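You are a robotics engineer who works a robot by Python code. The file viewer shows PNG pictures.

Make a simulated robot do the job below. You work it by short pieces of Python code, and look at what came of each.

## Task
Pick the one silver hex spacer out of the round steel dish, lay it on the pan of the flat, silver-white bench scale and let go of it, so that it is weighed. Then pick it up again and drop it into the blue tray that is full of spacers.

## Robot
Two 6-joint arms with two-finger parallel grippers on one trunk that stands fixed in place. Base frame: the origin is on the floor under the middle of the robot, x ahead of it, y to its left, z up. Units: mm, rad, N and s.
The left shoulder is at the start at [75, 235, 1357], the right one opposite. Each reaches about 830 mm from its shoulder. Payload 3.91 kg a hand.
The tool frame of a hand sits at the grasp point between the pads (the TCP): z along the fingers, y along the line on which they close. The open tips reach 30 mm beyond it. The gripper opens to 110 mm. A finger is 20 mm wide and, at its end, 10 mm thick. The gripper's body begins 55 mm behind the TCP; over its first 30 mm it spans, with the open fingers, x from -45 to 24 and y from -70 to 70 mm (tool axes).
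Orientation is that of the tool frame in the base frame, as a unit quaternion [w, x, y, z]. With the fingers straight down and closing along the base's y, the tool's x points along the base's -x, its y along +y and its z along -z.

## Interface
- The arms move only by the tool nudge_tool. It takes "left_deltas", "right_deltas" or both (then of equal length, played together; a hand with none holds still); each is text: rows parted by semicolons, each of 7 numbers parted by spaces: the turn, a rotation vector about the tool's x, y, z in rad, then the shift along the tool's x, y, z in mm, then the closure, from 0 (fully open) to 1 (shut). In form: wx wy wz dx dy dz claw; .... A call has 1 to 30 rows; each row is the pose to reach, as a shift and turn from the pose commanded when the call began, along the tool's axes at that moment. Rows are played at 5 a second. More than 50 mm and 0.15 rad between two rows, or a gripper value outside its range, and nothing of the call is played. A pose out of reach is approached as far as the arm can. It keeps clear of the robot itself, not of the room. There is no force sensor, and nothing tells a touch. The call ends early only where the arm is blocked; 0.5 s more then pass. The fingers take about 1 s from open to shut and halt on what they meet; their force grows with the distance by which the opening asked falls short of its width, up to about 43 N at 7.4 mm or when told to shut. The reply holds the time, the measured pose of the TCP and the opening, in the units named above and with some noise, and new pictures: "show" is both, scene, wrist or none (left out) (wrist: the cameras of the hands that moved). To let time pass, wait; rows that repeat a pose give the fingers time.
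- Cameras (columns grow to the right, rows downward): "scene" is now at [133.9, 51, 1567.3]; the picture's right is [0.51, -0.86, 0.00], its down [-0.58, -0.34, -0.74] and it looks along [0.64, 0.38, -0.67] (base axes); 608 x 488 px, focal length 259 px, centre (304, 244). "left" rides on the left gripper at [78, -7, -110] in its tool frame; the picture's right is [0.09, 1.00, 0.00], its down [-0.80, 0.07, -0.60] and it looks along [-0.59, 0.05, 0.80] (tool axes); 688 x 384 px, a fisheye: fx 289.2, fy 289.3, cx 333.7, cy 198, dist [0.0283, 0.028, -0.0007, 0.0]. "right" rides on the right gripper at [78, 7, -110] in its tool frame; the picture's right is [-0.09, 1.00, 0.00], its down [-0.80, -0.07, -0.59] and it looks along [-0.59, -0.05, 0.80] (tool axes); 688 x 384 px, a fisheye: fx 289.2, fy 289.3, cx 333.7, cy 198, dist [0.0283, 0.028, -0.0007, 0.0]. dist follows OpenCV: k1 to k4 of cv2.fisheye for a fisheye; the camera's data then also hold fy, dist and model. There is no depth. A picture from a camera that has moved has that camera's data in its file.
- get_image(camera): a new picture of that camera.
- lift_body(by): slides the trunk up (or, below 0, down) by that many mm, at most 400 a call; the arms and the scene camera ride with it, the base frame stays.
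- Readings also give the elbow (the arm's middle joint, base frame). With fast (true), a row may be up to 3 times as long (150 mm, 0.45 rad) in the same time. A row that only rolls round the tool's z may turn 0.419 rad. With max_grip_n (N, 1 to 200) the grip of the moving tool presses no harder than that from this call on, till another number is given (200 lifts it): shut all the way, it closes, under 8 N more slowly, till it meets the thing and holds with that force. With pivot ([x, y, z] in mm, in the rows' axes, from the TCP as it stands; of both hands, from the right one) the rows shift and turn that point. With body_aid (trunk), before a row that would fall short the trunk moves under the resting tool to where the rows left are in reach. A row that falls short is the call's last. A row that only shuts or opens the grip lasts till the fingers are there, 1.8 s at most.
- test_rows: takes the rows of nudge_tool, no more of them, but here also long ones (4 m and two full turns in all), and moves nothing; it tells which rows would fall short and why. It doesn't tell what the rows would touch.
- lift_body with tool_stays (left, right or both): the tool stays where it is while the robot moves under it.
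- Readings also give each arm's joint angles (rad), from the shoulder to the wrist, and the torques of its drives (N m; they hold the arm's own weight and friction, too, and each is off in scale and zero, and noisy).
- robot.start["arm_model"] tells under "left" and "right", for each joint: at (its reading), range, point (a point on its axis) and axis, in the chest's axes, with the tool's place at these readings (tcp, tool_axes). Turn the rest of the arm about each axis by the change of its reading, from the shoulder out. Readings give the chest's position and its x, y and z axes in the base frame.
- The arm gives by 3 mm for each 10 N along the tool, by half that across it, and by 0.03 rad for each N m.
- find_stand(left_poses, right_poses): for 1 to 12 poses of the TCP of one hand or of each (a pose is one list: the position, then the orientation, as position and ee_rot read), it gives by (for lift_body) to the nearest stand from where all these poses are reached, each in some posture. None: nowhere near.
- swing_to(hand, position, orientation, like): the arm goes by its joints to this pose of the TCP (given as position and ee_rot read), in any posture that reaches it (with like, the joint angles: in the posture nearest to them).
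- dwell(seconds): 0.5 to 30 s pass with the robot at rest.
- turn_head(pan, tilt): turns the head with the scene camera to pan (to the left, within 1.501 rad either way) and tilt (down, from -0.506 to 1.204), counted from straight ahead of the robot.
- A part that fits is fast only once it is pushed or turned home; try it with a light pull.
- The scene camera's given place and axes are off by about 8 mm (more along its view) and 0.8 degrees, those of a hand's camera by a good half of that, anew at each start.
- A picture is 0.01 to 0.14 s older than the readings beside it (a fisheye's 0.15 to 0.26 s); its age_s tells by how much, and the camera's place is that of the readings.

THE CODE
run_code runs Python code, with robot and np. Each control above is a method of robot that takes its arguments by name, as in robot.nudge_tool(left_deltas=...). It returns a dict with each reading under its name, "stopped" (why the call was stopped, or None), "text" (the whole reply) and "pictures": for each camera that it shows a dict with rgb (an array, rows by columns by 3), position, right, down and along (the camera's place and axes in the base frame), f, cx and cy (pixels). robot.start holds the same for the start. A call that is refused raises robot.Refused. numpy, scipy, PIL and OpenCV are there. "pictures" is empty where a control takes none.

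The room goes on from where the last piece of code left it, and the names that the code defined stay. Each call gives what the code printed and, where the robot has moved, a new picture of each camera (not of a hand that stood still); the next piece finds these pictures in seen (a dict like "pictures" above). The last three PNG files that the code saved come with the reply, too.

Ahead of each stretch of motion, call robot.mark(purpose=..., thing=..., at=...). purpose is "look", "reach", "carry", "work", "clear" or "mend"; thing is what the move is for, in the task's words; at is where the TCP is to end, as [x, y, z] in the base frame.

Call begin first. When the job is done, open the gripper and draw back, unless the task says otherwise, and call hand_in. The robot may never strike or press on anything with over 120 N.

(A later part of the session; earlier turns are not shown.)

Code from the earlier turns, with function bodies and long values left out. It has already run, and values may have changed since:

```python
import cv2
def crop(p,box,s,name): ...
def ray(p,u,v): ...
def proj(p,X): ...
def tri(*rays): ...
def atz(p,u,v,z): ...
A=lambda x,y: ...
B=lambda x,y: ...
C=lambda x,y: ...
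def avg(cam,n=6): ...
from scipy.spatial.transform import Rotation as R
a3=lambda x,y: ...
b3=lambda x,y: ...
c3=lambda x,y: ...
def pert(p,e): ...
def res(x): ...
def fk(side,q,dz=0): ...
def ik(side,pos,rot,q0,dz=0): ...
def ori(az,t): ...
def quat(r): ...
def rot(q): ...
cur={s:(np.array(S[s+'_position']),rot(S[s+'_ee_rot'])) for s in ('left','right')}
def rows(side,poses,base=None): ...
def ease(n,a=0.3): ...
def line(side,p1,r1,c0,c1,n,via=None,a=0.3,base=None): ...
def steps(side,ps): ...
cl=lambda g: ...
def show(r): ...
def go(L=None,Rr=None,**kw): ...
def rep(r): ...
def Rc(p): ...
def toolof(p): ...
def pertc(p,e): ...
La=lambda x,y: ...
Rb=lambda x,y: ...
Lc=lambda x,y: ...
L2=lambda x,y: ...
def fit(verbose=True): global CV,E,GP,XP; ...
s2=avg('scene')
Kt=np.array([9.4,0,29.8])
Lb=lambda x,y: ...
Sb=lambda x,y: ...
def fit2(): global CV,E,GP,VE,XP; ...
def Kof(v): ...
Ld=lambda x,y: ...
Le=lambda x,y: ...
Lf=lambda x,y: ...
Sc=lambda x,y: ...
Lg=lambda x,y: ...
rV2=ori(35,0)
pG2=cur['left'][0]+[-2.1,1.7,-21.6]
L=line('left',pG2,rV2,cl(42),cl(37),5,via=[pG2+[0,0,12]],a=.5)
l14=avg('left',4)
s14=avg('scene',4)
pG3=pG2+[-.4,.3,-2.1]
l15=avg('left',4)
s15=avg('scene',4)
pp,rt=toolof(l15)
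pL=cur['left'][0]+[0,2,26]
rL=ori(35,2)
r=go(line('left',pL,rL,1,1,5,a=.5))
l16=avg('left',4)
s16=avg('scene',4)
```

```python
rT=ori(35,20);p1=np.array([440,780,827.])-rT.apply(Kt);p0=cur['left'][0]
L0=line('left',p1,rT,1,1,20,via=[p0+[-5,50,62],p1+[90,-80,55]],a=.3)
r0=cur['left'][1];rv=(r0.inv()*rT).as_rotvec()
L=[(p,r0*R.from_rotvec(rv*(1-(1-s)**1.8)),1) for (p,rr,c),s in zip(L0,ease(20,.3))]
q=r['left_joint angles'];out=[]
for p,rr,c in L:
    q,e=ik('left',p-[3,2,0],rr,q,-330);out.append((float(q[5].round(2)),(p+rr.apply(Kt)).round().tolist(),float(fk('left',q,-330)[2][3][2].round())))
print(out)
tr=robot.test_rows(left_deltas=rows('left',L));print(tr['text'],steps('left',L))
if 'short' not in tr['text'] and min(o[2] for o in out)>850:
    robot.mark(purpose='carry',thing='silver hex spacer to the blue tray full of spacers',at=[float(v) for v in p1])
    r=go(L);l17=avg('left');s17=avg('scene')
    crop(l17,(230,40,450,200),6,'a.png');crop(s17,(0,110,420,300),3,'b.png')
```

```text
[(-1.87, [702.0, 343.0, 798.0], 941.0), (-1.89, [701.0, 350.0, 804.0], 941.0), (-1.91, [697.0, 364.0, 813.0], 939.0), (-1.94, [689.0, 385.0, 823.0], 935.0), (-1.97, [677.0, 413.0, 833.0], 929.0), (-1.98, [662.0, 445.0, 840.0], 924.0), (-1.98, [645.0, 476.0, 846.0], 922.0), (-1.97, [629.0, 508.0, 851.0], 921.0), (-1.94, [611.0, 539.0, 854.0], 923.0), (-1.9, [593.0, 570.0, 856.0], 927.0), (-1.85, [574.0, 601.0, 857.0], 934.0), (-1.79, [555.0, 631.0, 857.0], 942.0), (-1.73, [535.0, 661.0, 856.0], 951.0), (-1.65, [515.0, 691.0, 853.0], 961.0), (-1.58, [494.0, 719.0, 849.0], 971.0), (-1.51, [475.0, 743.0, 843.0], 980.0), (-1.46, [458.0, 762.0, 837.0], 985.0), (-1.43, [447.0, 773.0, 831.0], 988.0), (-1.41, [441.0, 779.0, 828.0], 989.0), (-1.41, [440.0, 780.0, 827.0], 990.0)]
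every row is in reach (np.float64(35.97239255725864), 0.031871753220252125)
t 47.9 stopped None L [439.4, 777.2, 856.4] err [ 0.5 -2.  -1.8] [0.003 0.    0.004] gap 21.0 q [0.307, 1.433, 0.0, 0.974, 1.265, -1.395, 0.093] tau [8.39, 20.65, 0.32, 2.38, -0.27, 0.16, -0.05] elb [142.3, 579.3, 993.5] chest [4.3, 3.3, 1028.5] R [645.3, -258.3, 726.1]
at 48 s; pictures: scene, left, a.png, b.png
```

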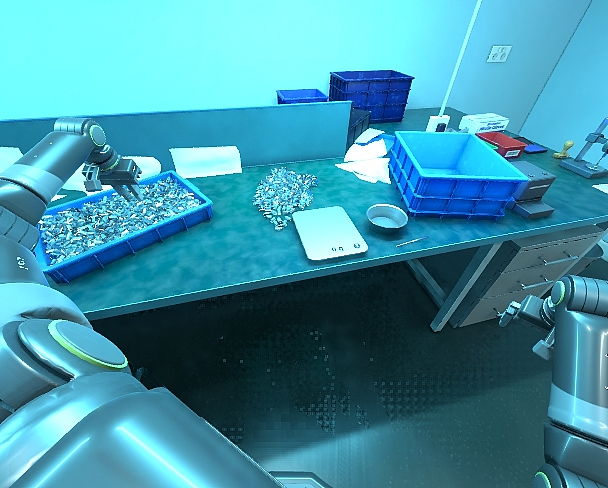

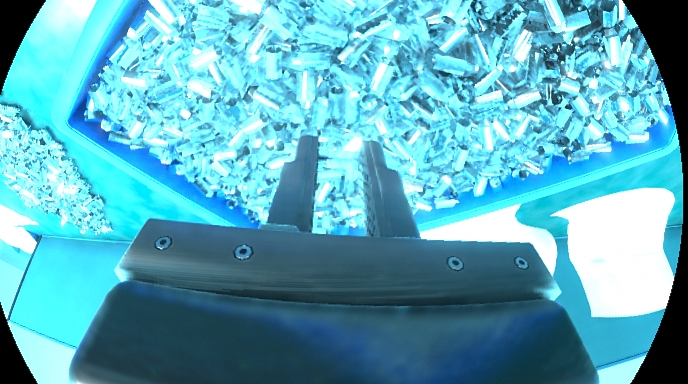

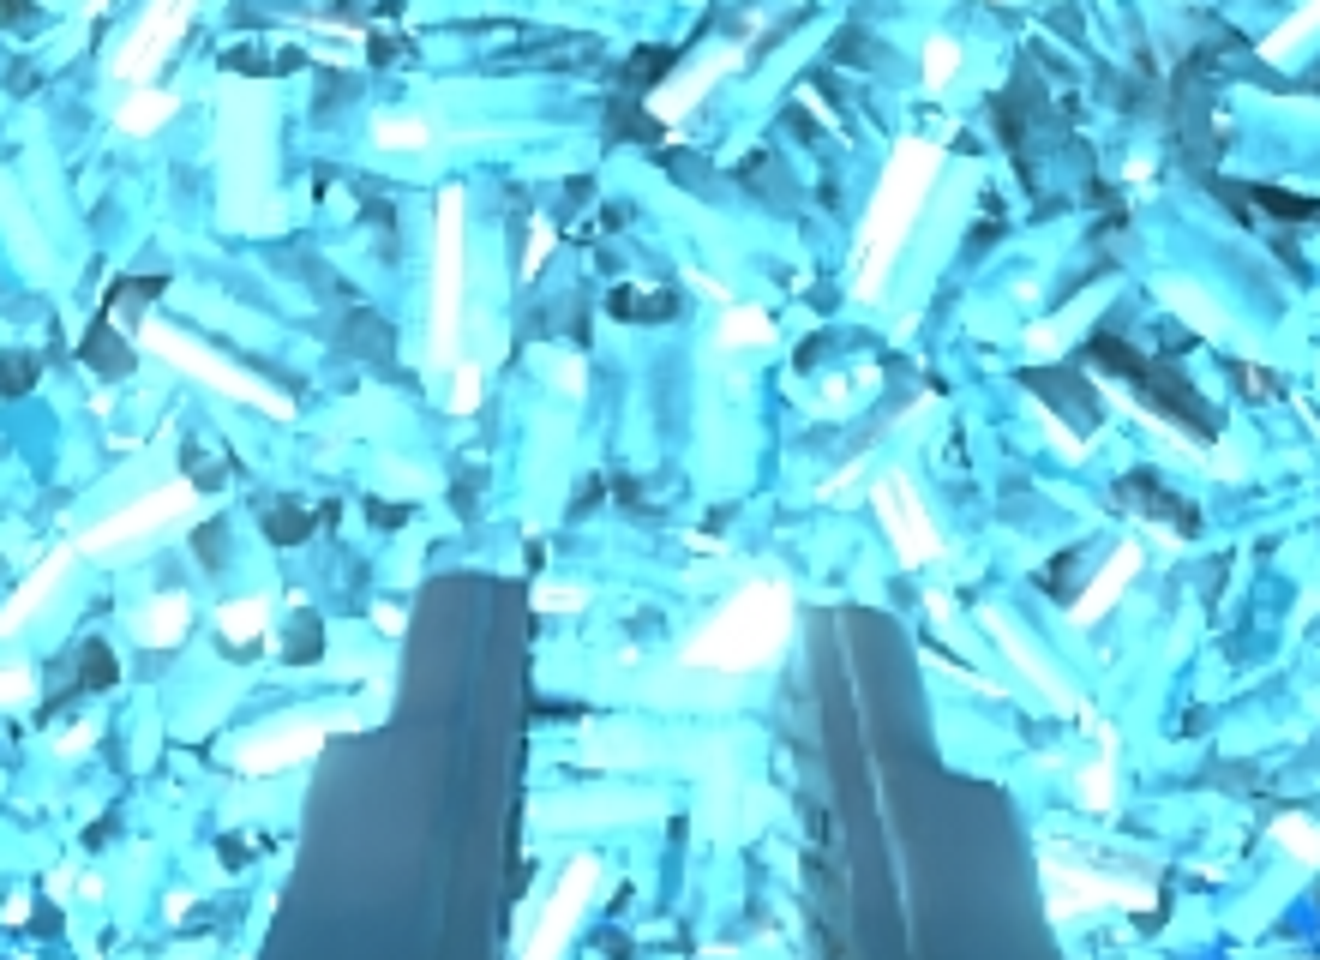

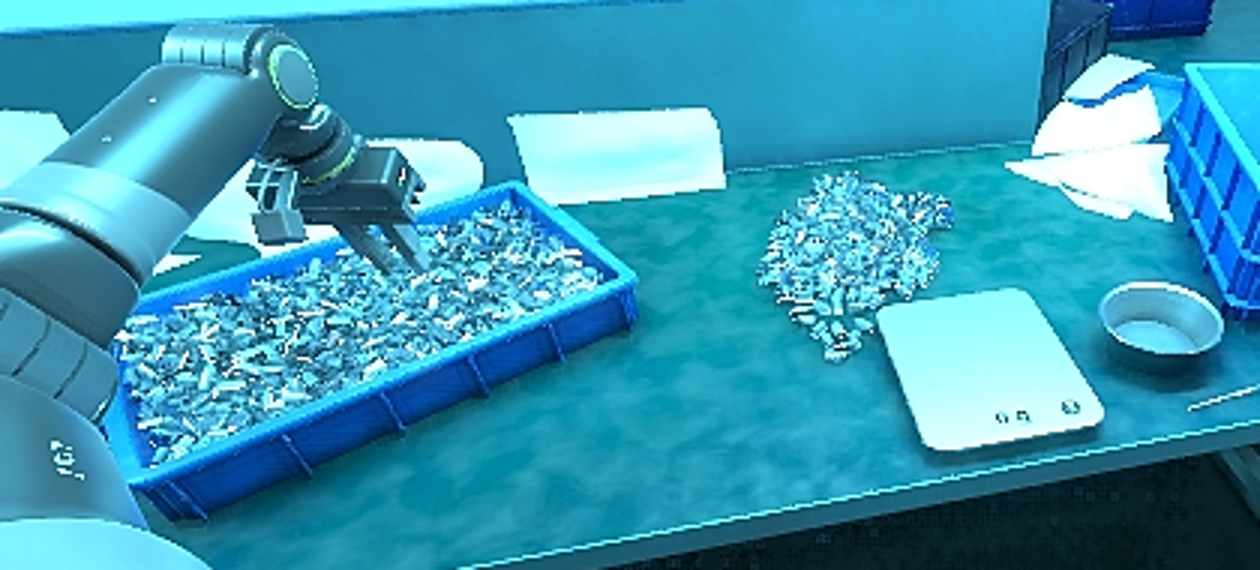

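```python
pD=cur['left'][0]
robot.mark(purpose='clear',thing='silver hex spacer dropped into the blue tray full of spacers',at=[float(v) for v in pD])
r=go([(pD,rT,cl(60))])
l18=avg('left',8);s18=avg('scene')
crop(l18,(230,40,450,200),6,'a.png')
d=np.abs(cv2.GaussianBlur(l18['rgb'].astype(float),(0,0),1.2)-cv2.GaussianBlur(l17['rgb'].astype(float),(0,0),1.2)).max(2)
crop(np.clip(d*3,0,255).astype(np.uint8),(0,0,688,260),2,'b.png')
```

```text
t 48.8 stopped None L [439.7, 776.9, 856.1] err [ 0.8 -2.3 -2.1] [-0.     0.003  0.004] gap 59.9 q [0.311, 1.429, 0.0, 0.972, 1.262, -1.396, 0.091] tau [7.78, 19.66, 0.39, 1.92, -0.13, 0.27, -0.08] elb [146.3, 579.5, 989.6] chest [4.3, 3.3, 1028.5] R [645.3, -258.3, 726.1]
at 49 s; pictures: scene, left, a.png, b.png
```

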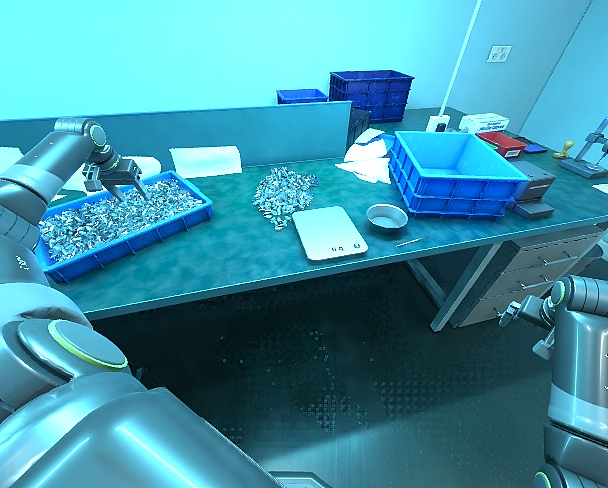

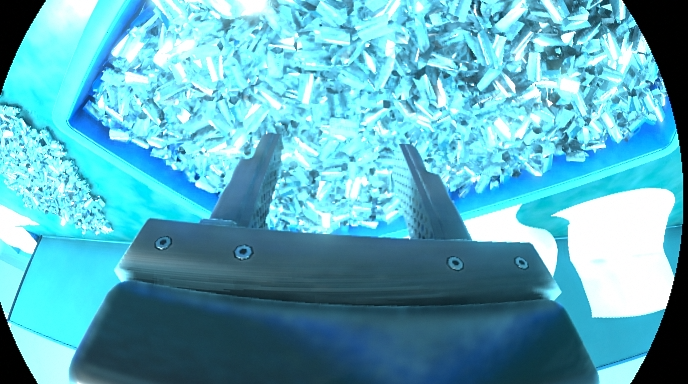

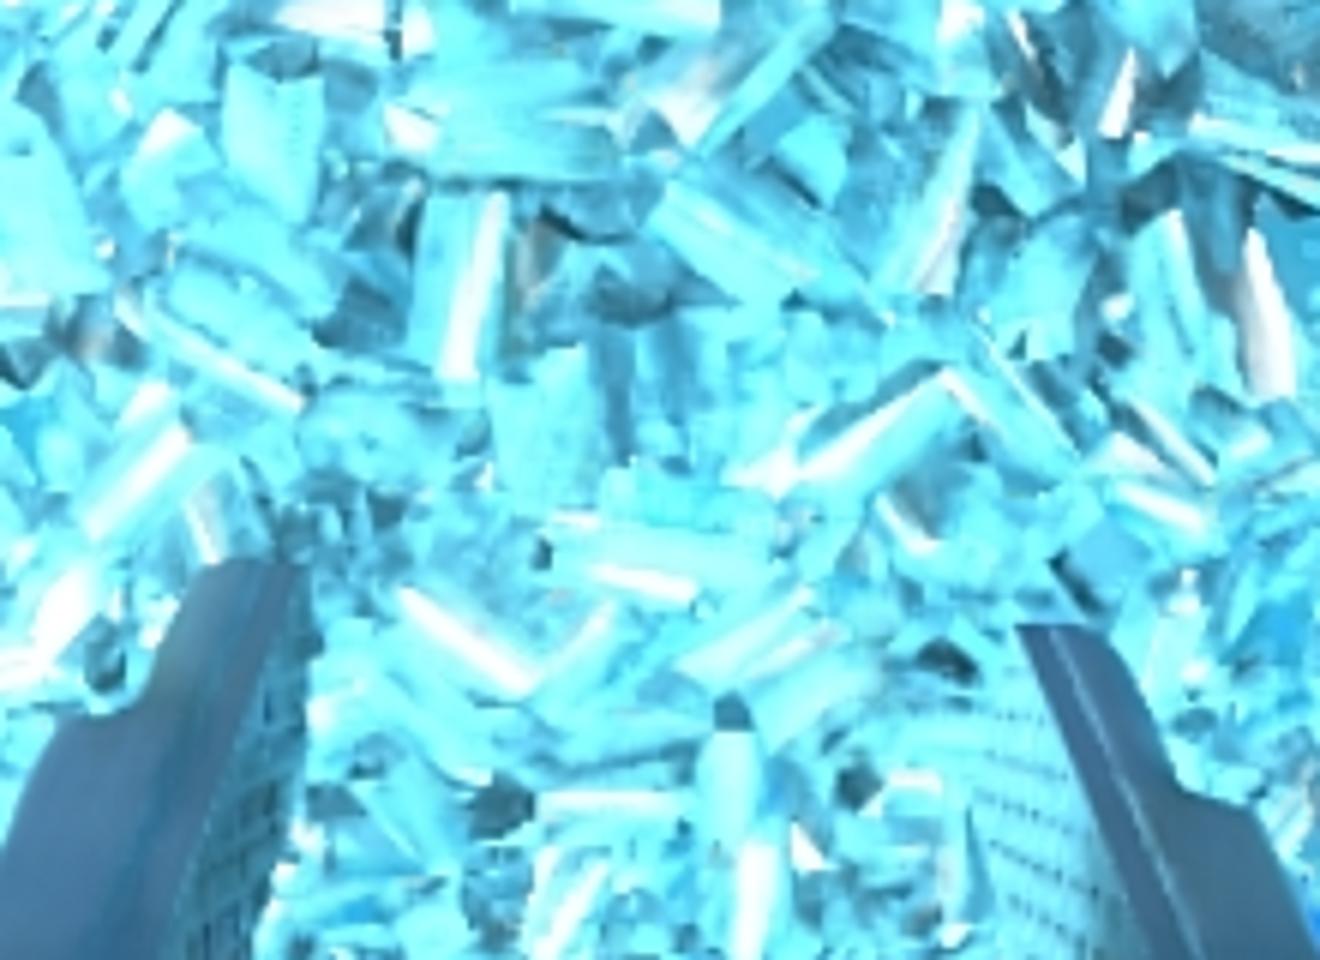

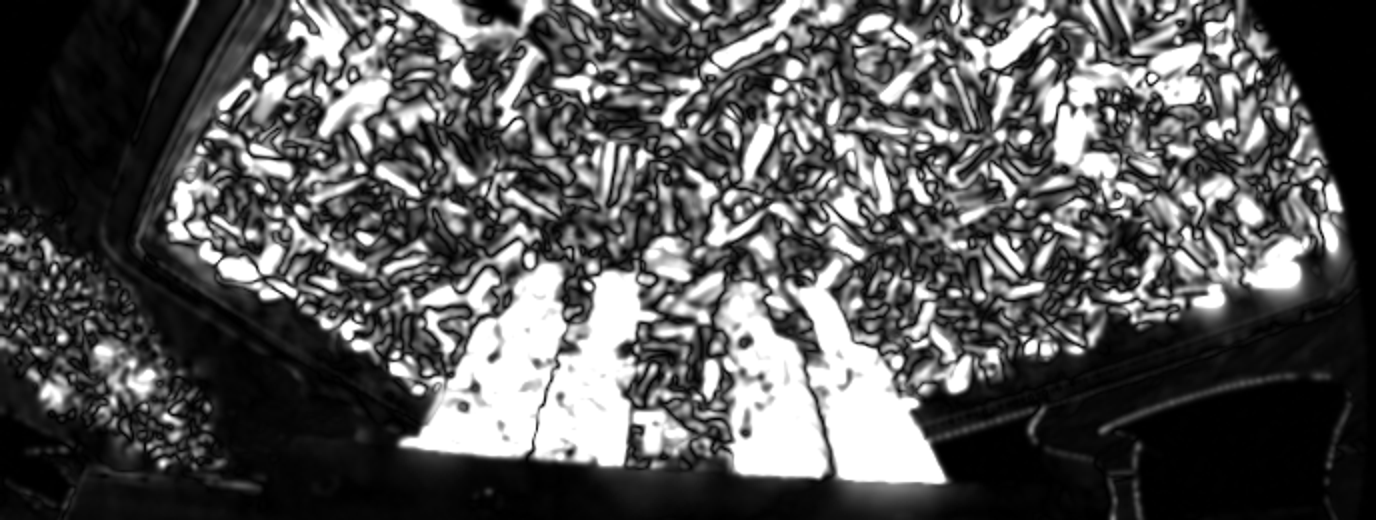

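```python
p0=cur['left'][0];p1=p0+[-45,-60,125];rE=ori(35,26)
L=line('left',p1,rE,cl(60),0,8,via=[p0+[-8,-8,70]],a=.45)
tr=robot.test_rows(left_deltas=rows('left',L));print(tr['text'])
if 'short' not in tr['text']:
    robot.mark(purpose='clear',thing='blue tray full of spacers',at=[float(v) for v in p1])
    r=go(L);s19=avg('scene');l19=avg('left')
    crop(s19,(0,130,450,330),3,'a.png');crop(l19,(0,0,688,260),2,'b.png');crop(s2,(0,130,450,330),3,'c.png')
```

```text
left hand would fall short: row 5, 6, 7, 8 (row 5: the arm can't take that pose from this posture; short by 17.0 mm and 0.017 rad; the last pose is in reach with the trunk moved by -150.0 mm; with body_aid the robot looks for a place from which the rows are in reach)
at 52 s; pictures: scene
```

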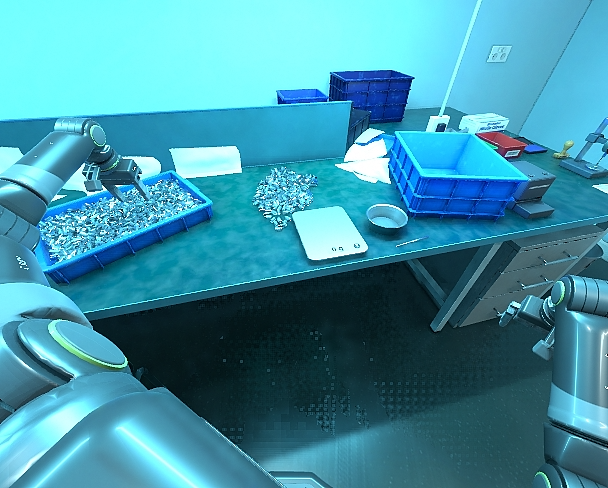

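```python
for d,rE in [([20,-80,120],ori(35,26)),([40,-100,115],ori(35,28)),([50,-100,100],ori(35,26)),([10,-30,100],ori(35,22))]:
    p1=p0+d;L=line('left',p1,rE,cl(60),0,8,via=[p0+[0,-8,70]],a=.45)
    tr=robot.test_rows(left_deltas=rows('left',L));q=r['left_joint angles']
    for p,rr,c in L: q,e=ik('left',p-[3,2,0],rr,q,-330)
    print(d,tr['text'],q.round(2),fk('left',q,-330)[2][3].round())
    if 'short' not in tr['text']:
        robot.mark(purpose='clear',thing='blue tray full of spacers',at=[float(v) for v in p1])
        r=go(L);s19=avg('scene');l19=avg('left')
        crop(s19,(0,130,450,330),3,'a.png');crop(l19,(0,0,688,260),2,'b.png');crop(s2,(0,130,450,330),3,'c.png')
        break
```

```text
[20, -80, 120] every row is in reach [ 0.27  1.67  0.    1.33  1.43 -1.44  0.42] [ 117.  581. 1068.]
t 56.8 stopped None L [460.0, 700.3, 974.5] err [ 1.1  1.1 -3.7] [-0.002  0.005 -0.002] gap 109.1 q [0.253, 1.676, 0.0, 1.339, 1.436, -1.422, 0.421] tau [6.54, 19.12, 0.67, -0.15, -0.21, 0.35, -0.07] elb [115.8, 581.4, 1073.3] chest [4.2, 3.2, 1028.5] R [645.3, -258.2, 726.1]
at 57 s; pictures: scene, left, a.png, b.png, c.png
```

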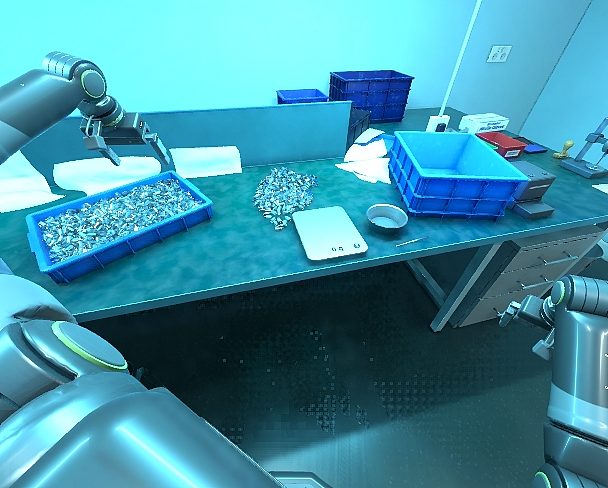

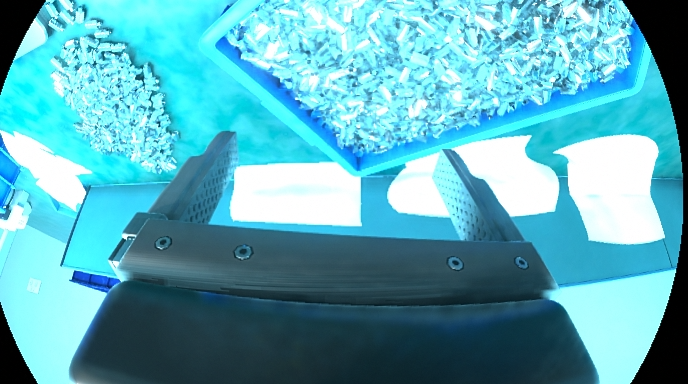

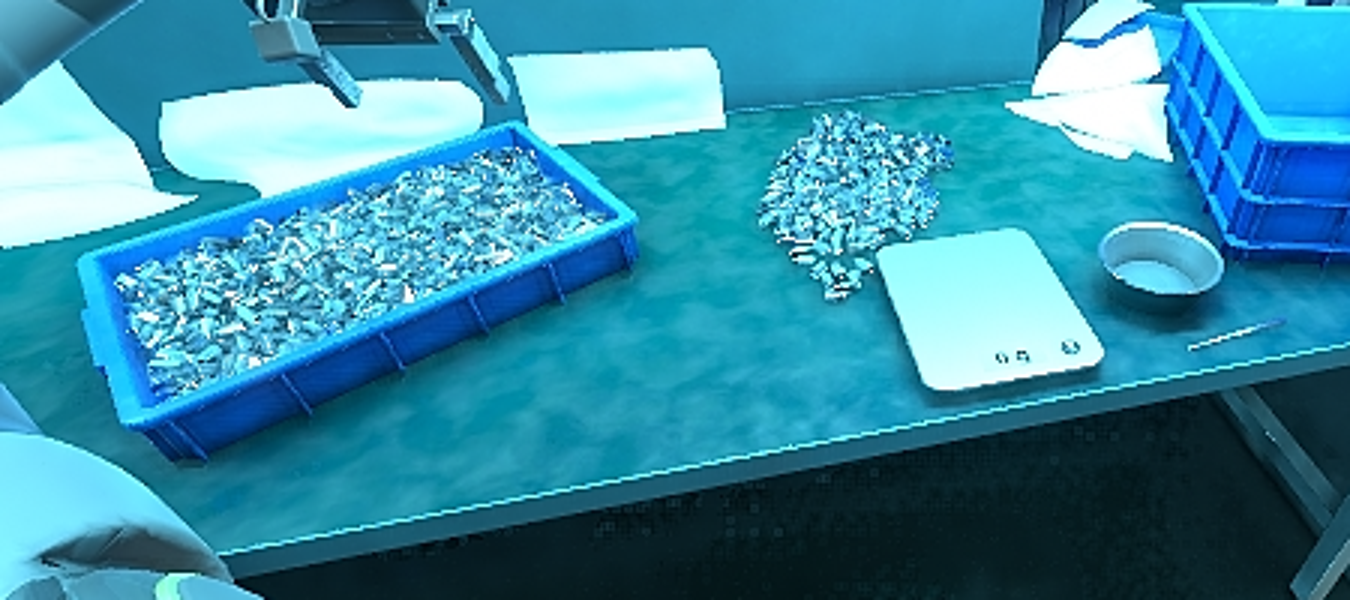

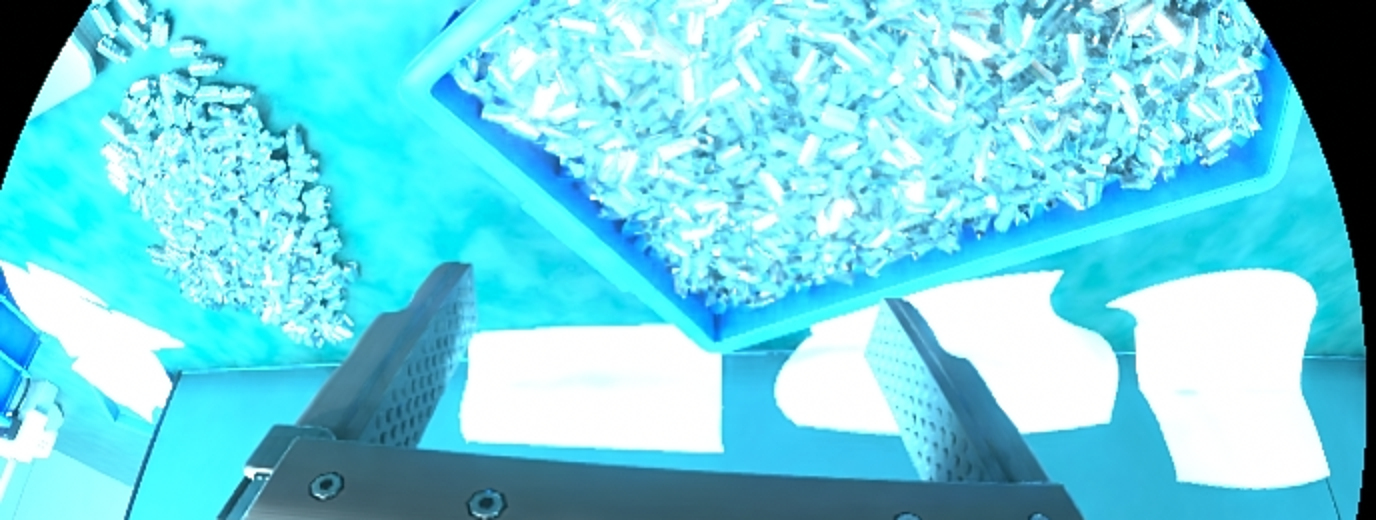

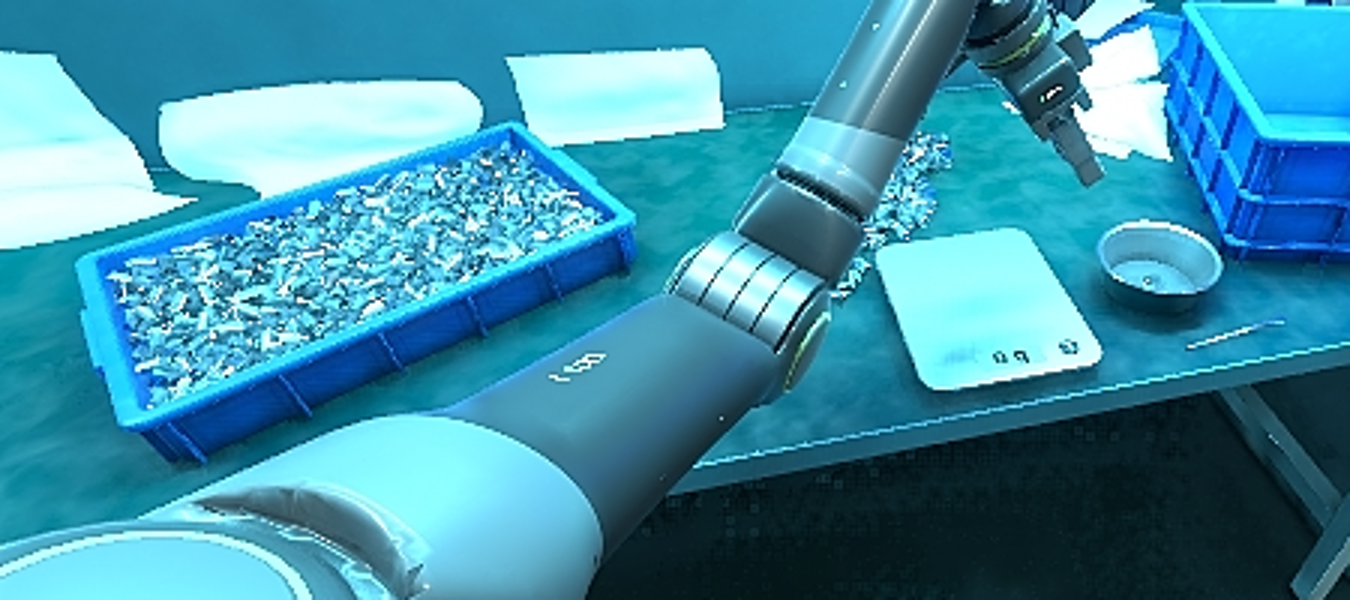

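Request:
hand_in()

```text
Handed in.
```

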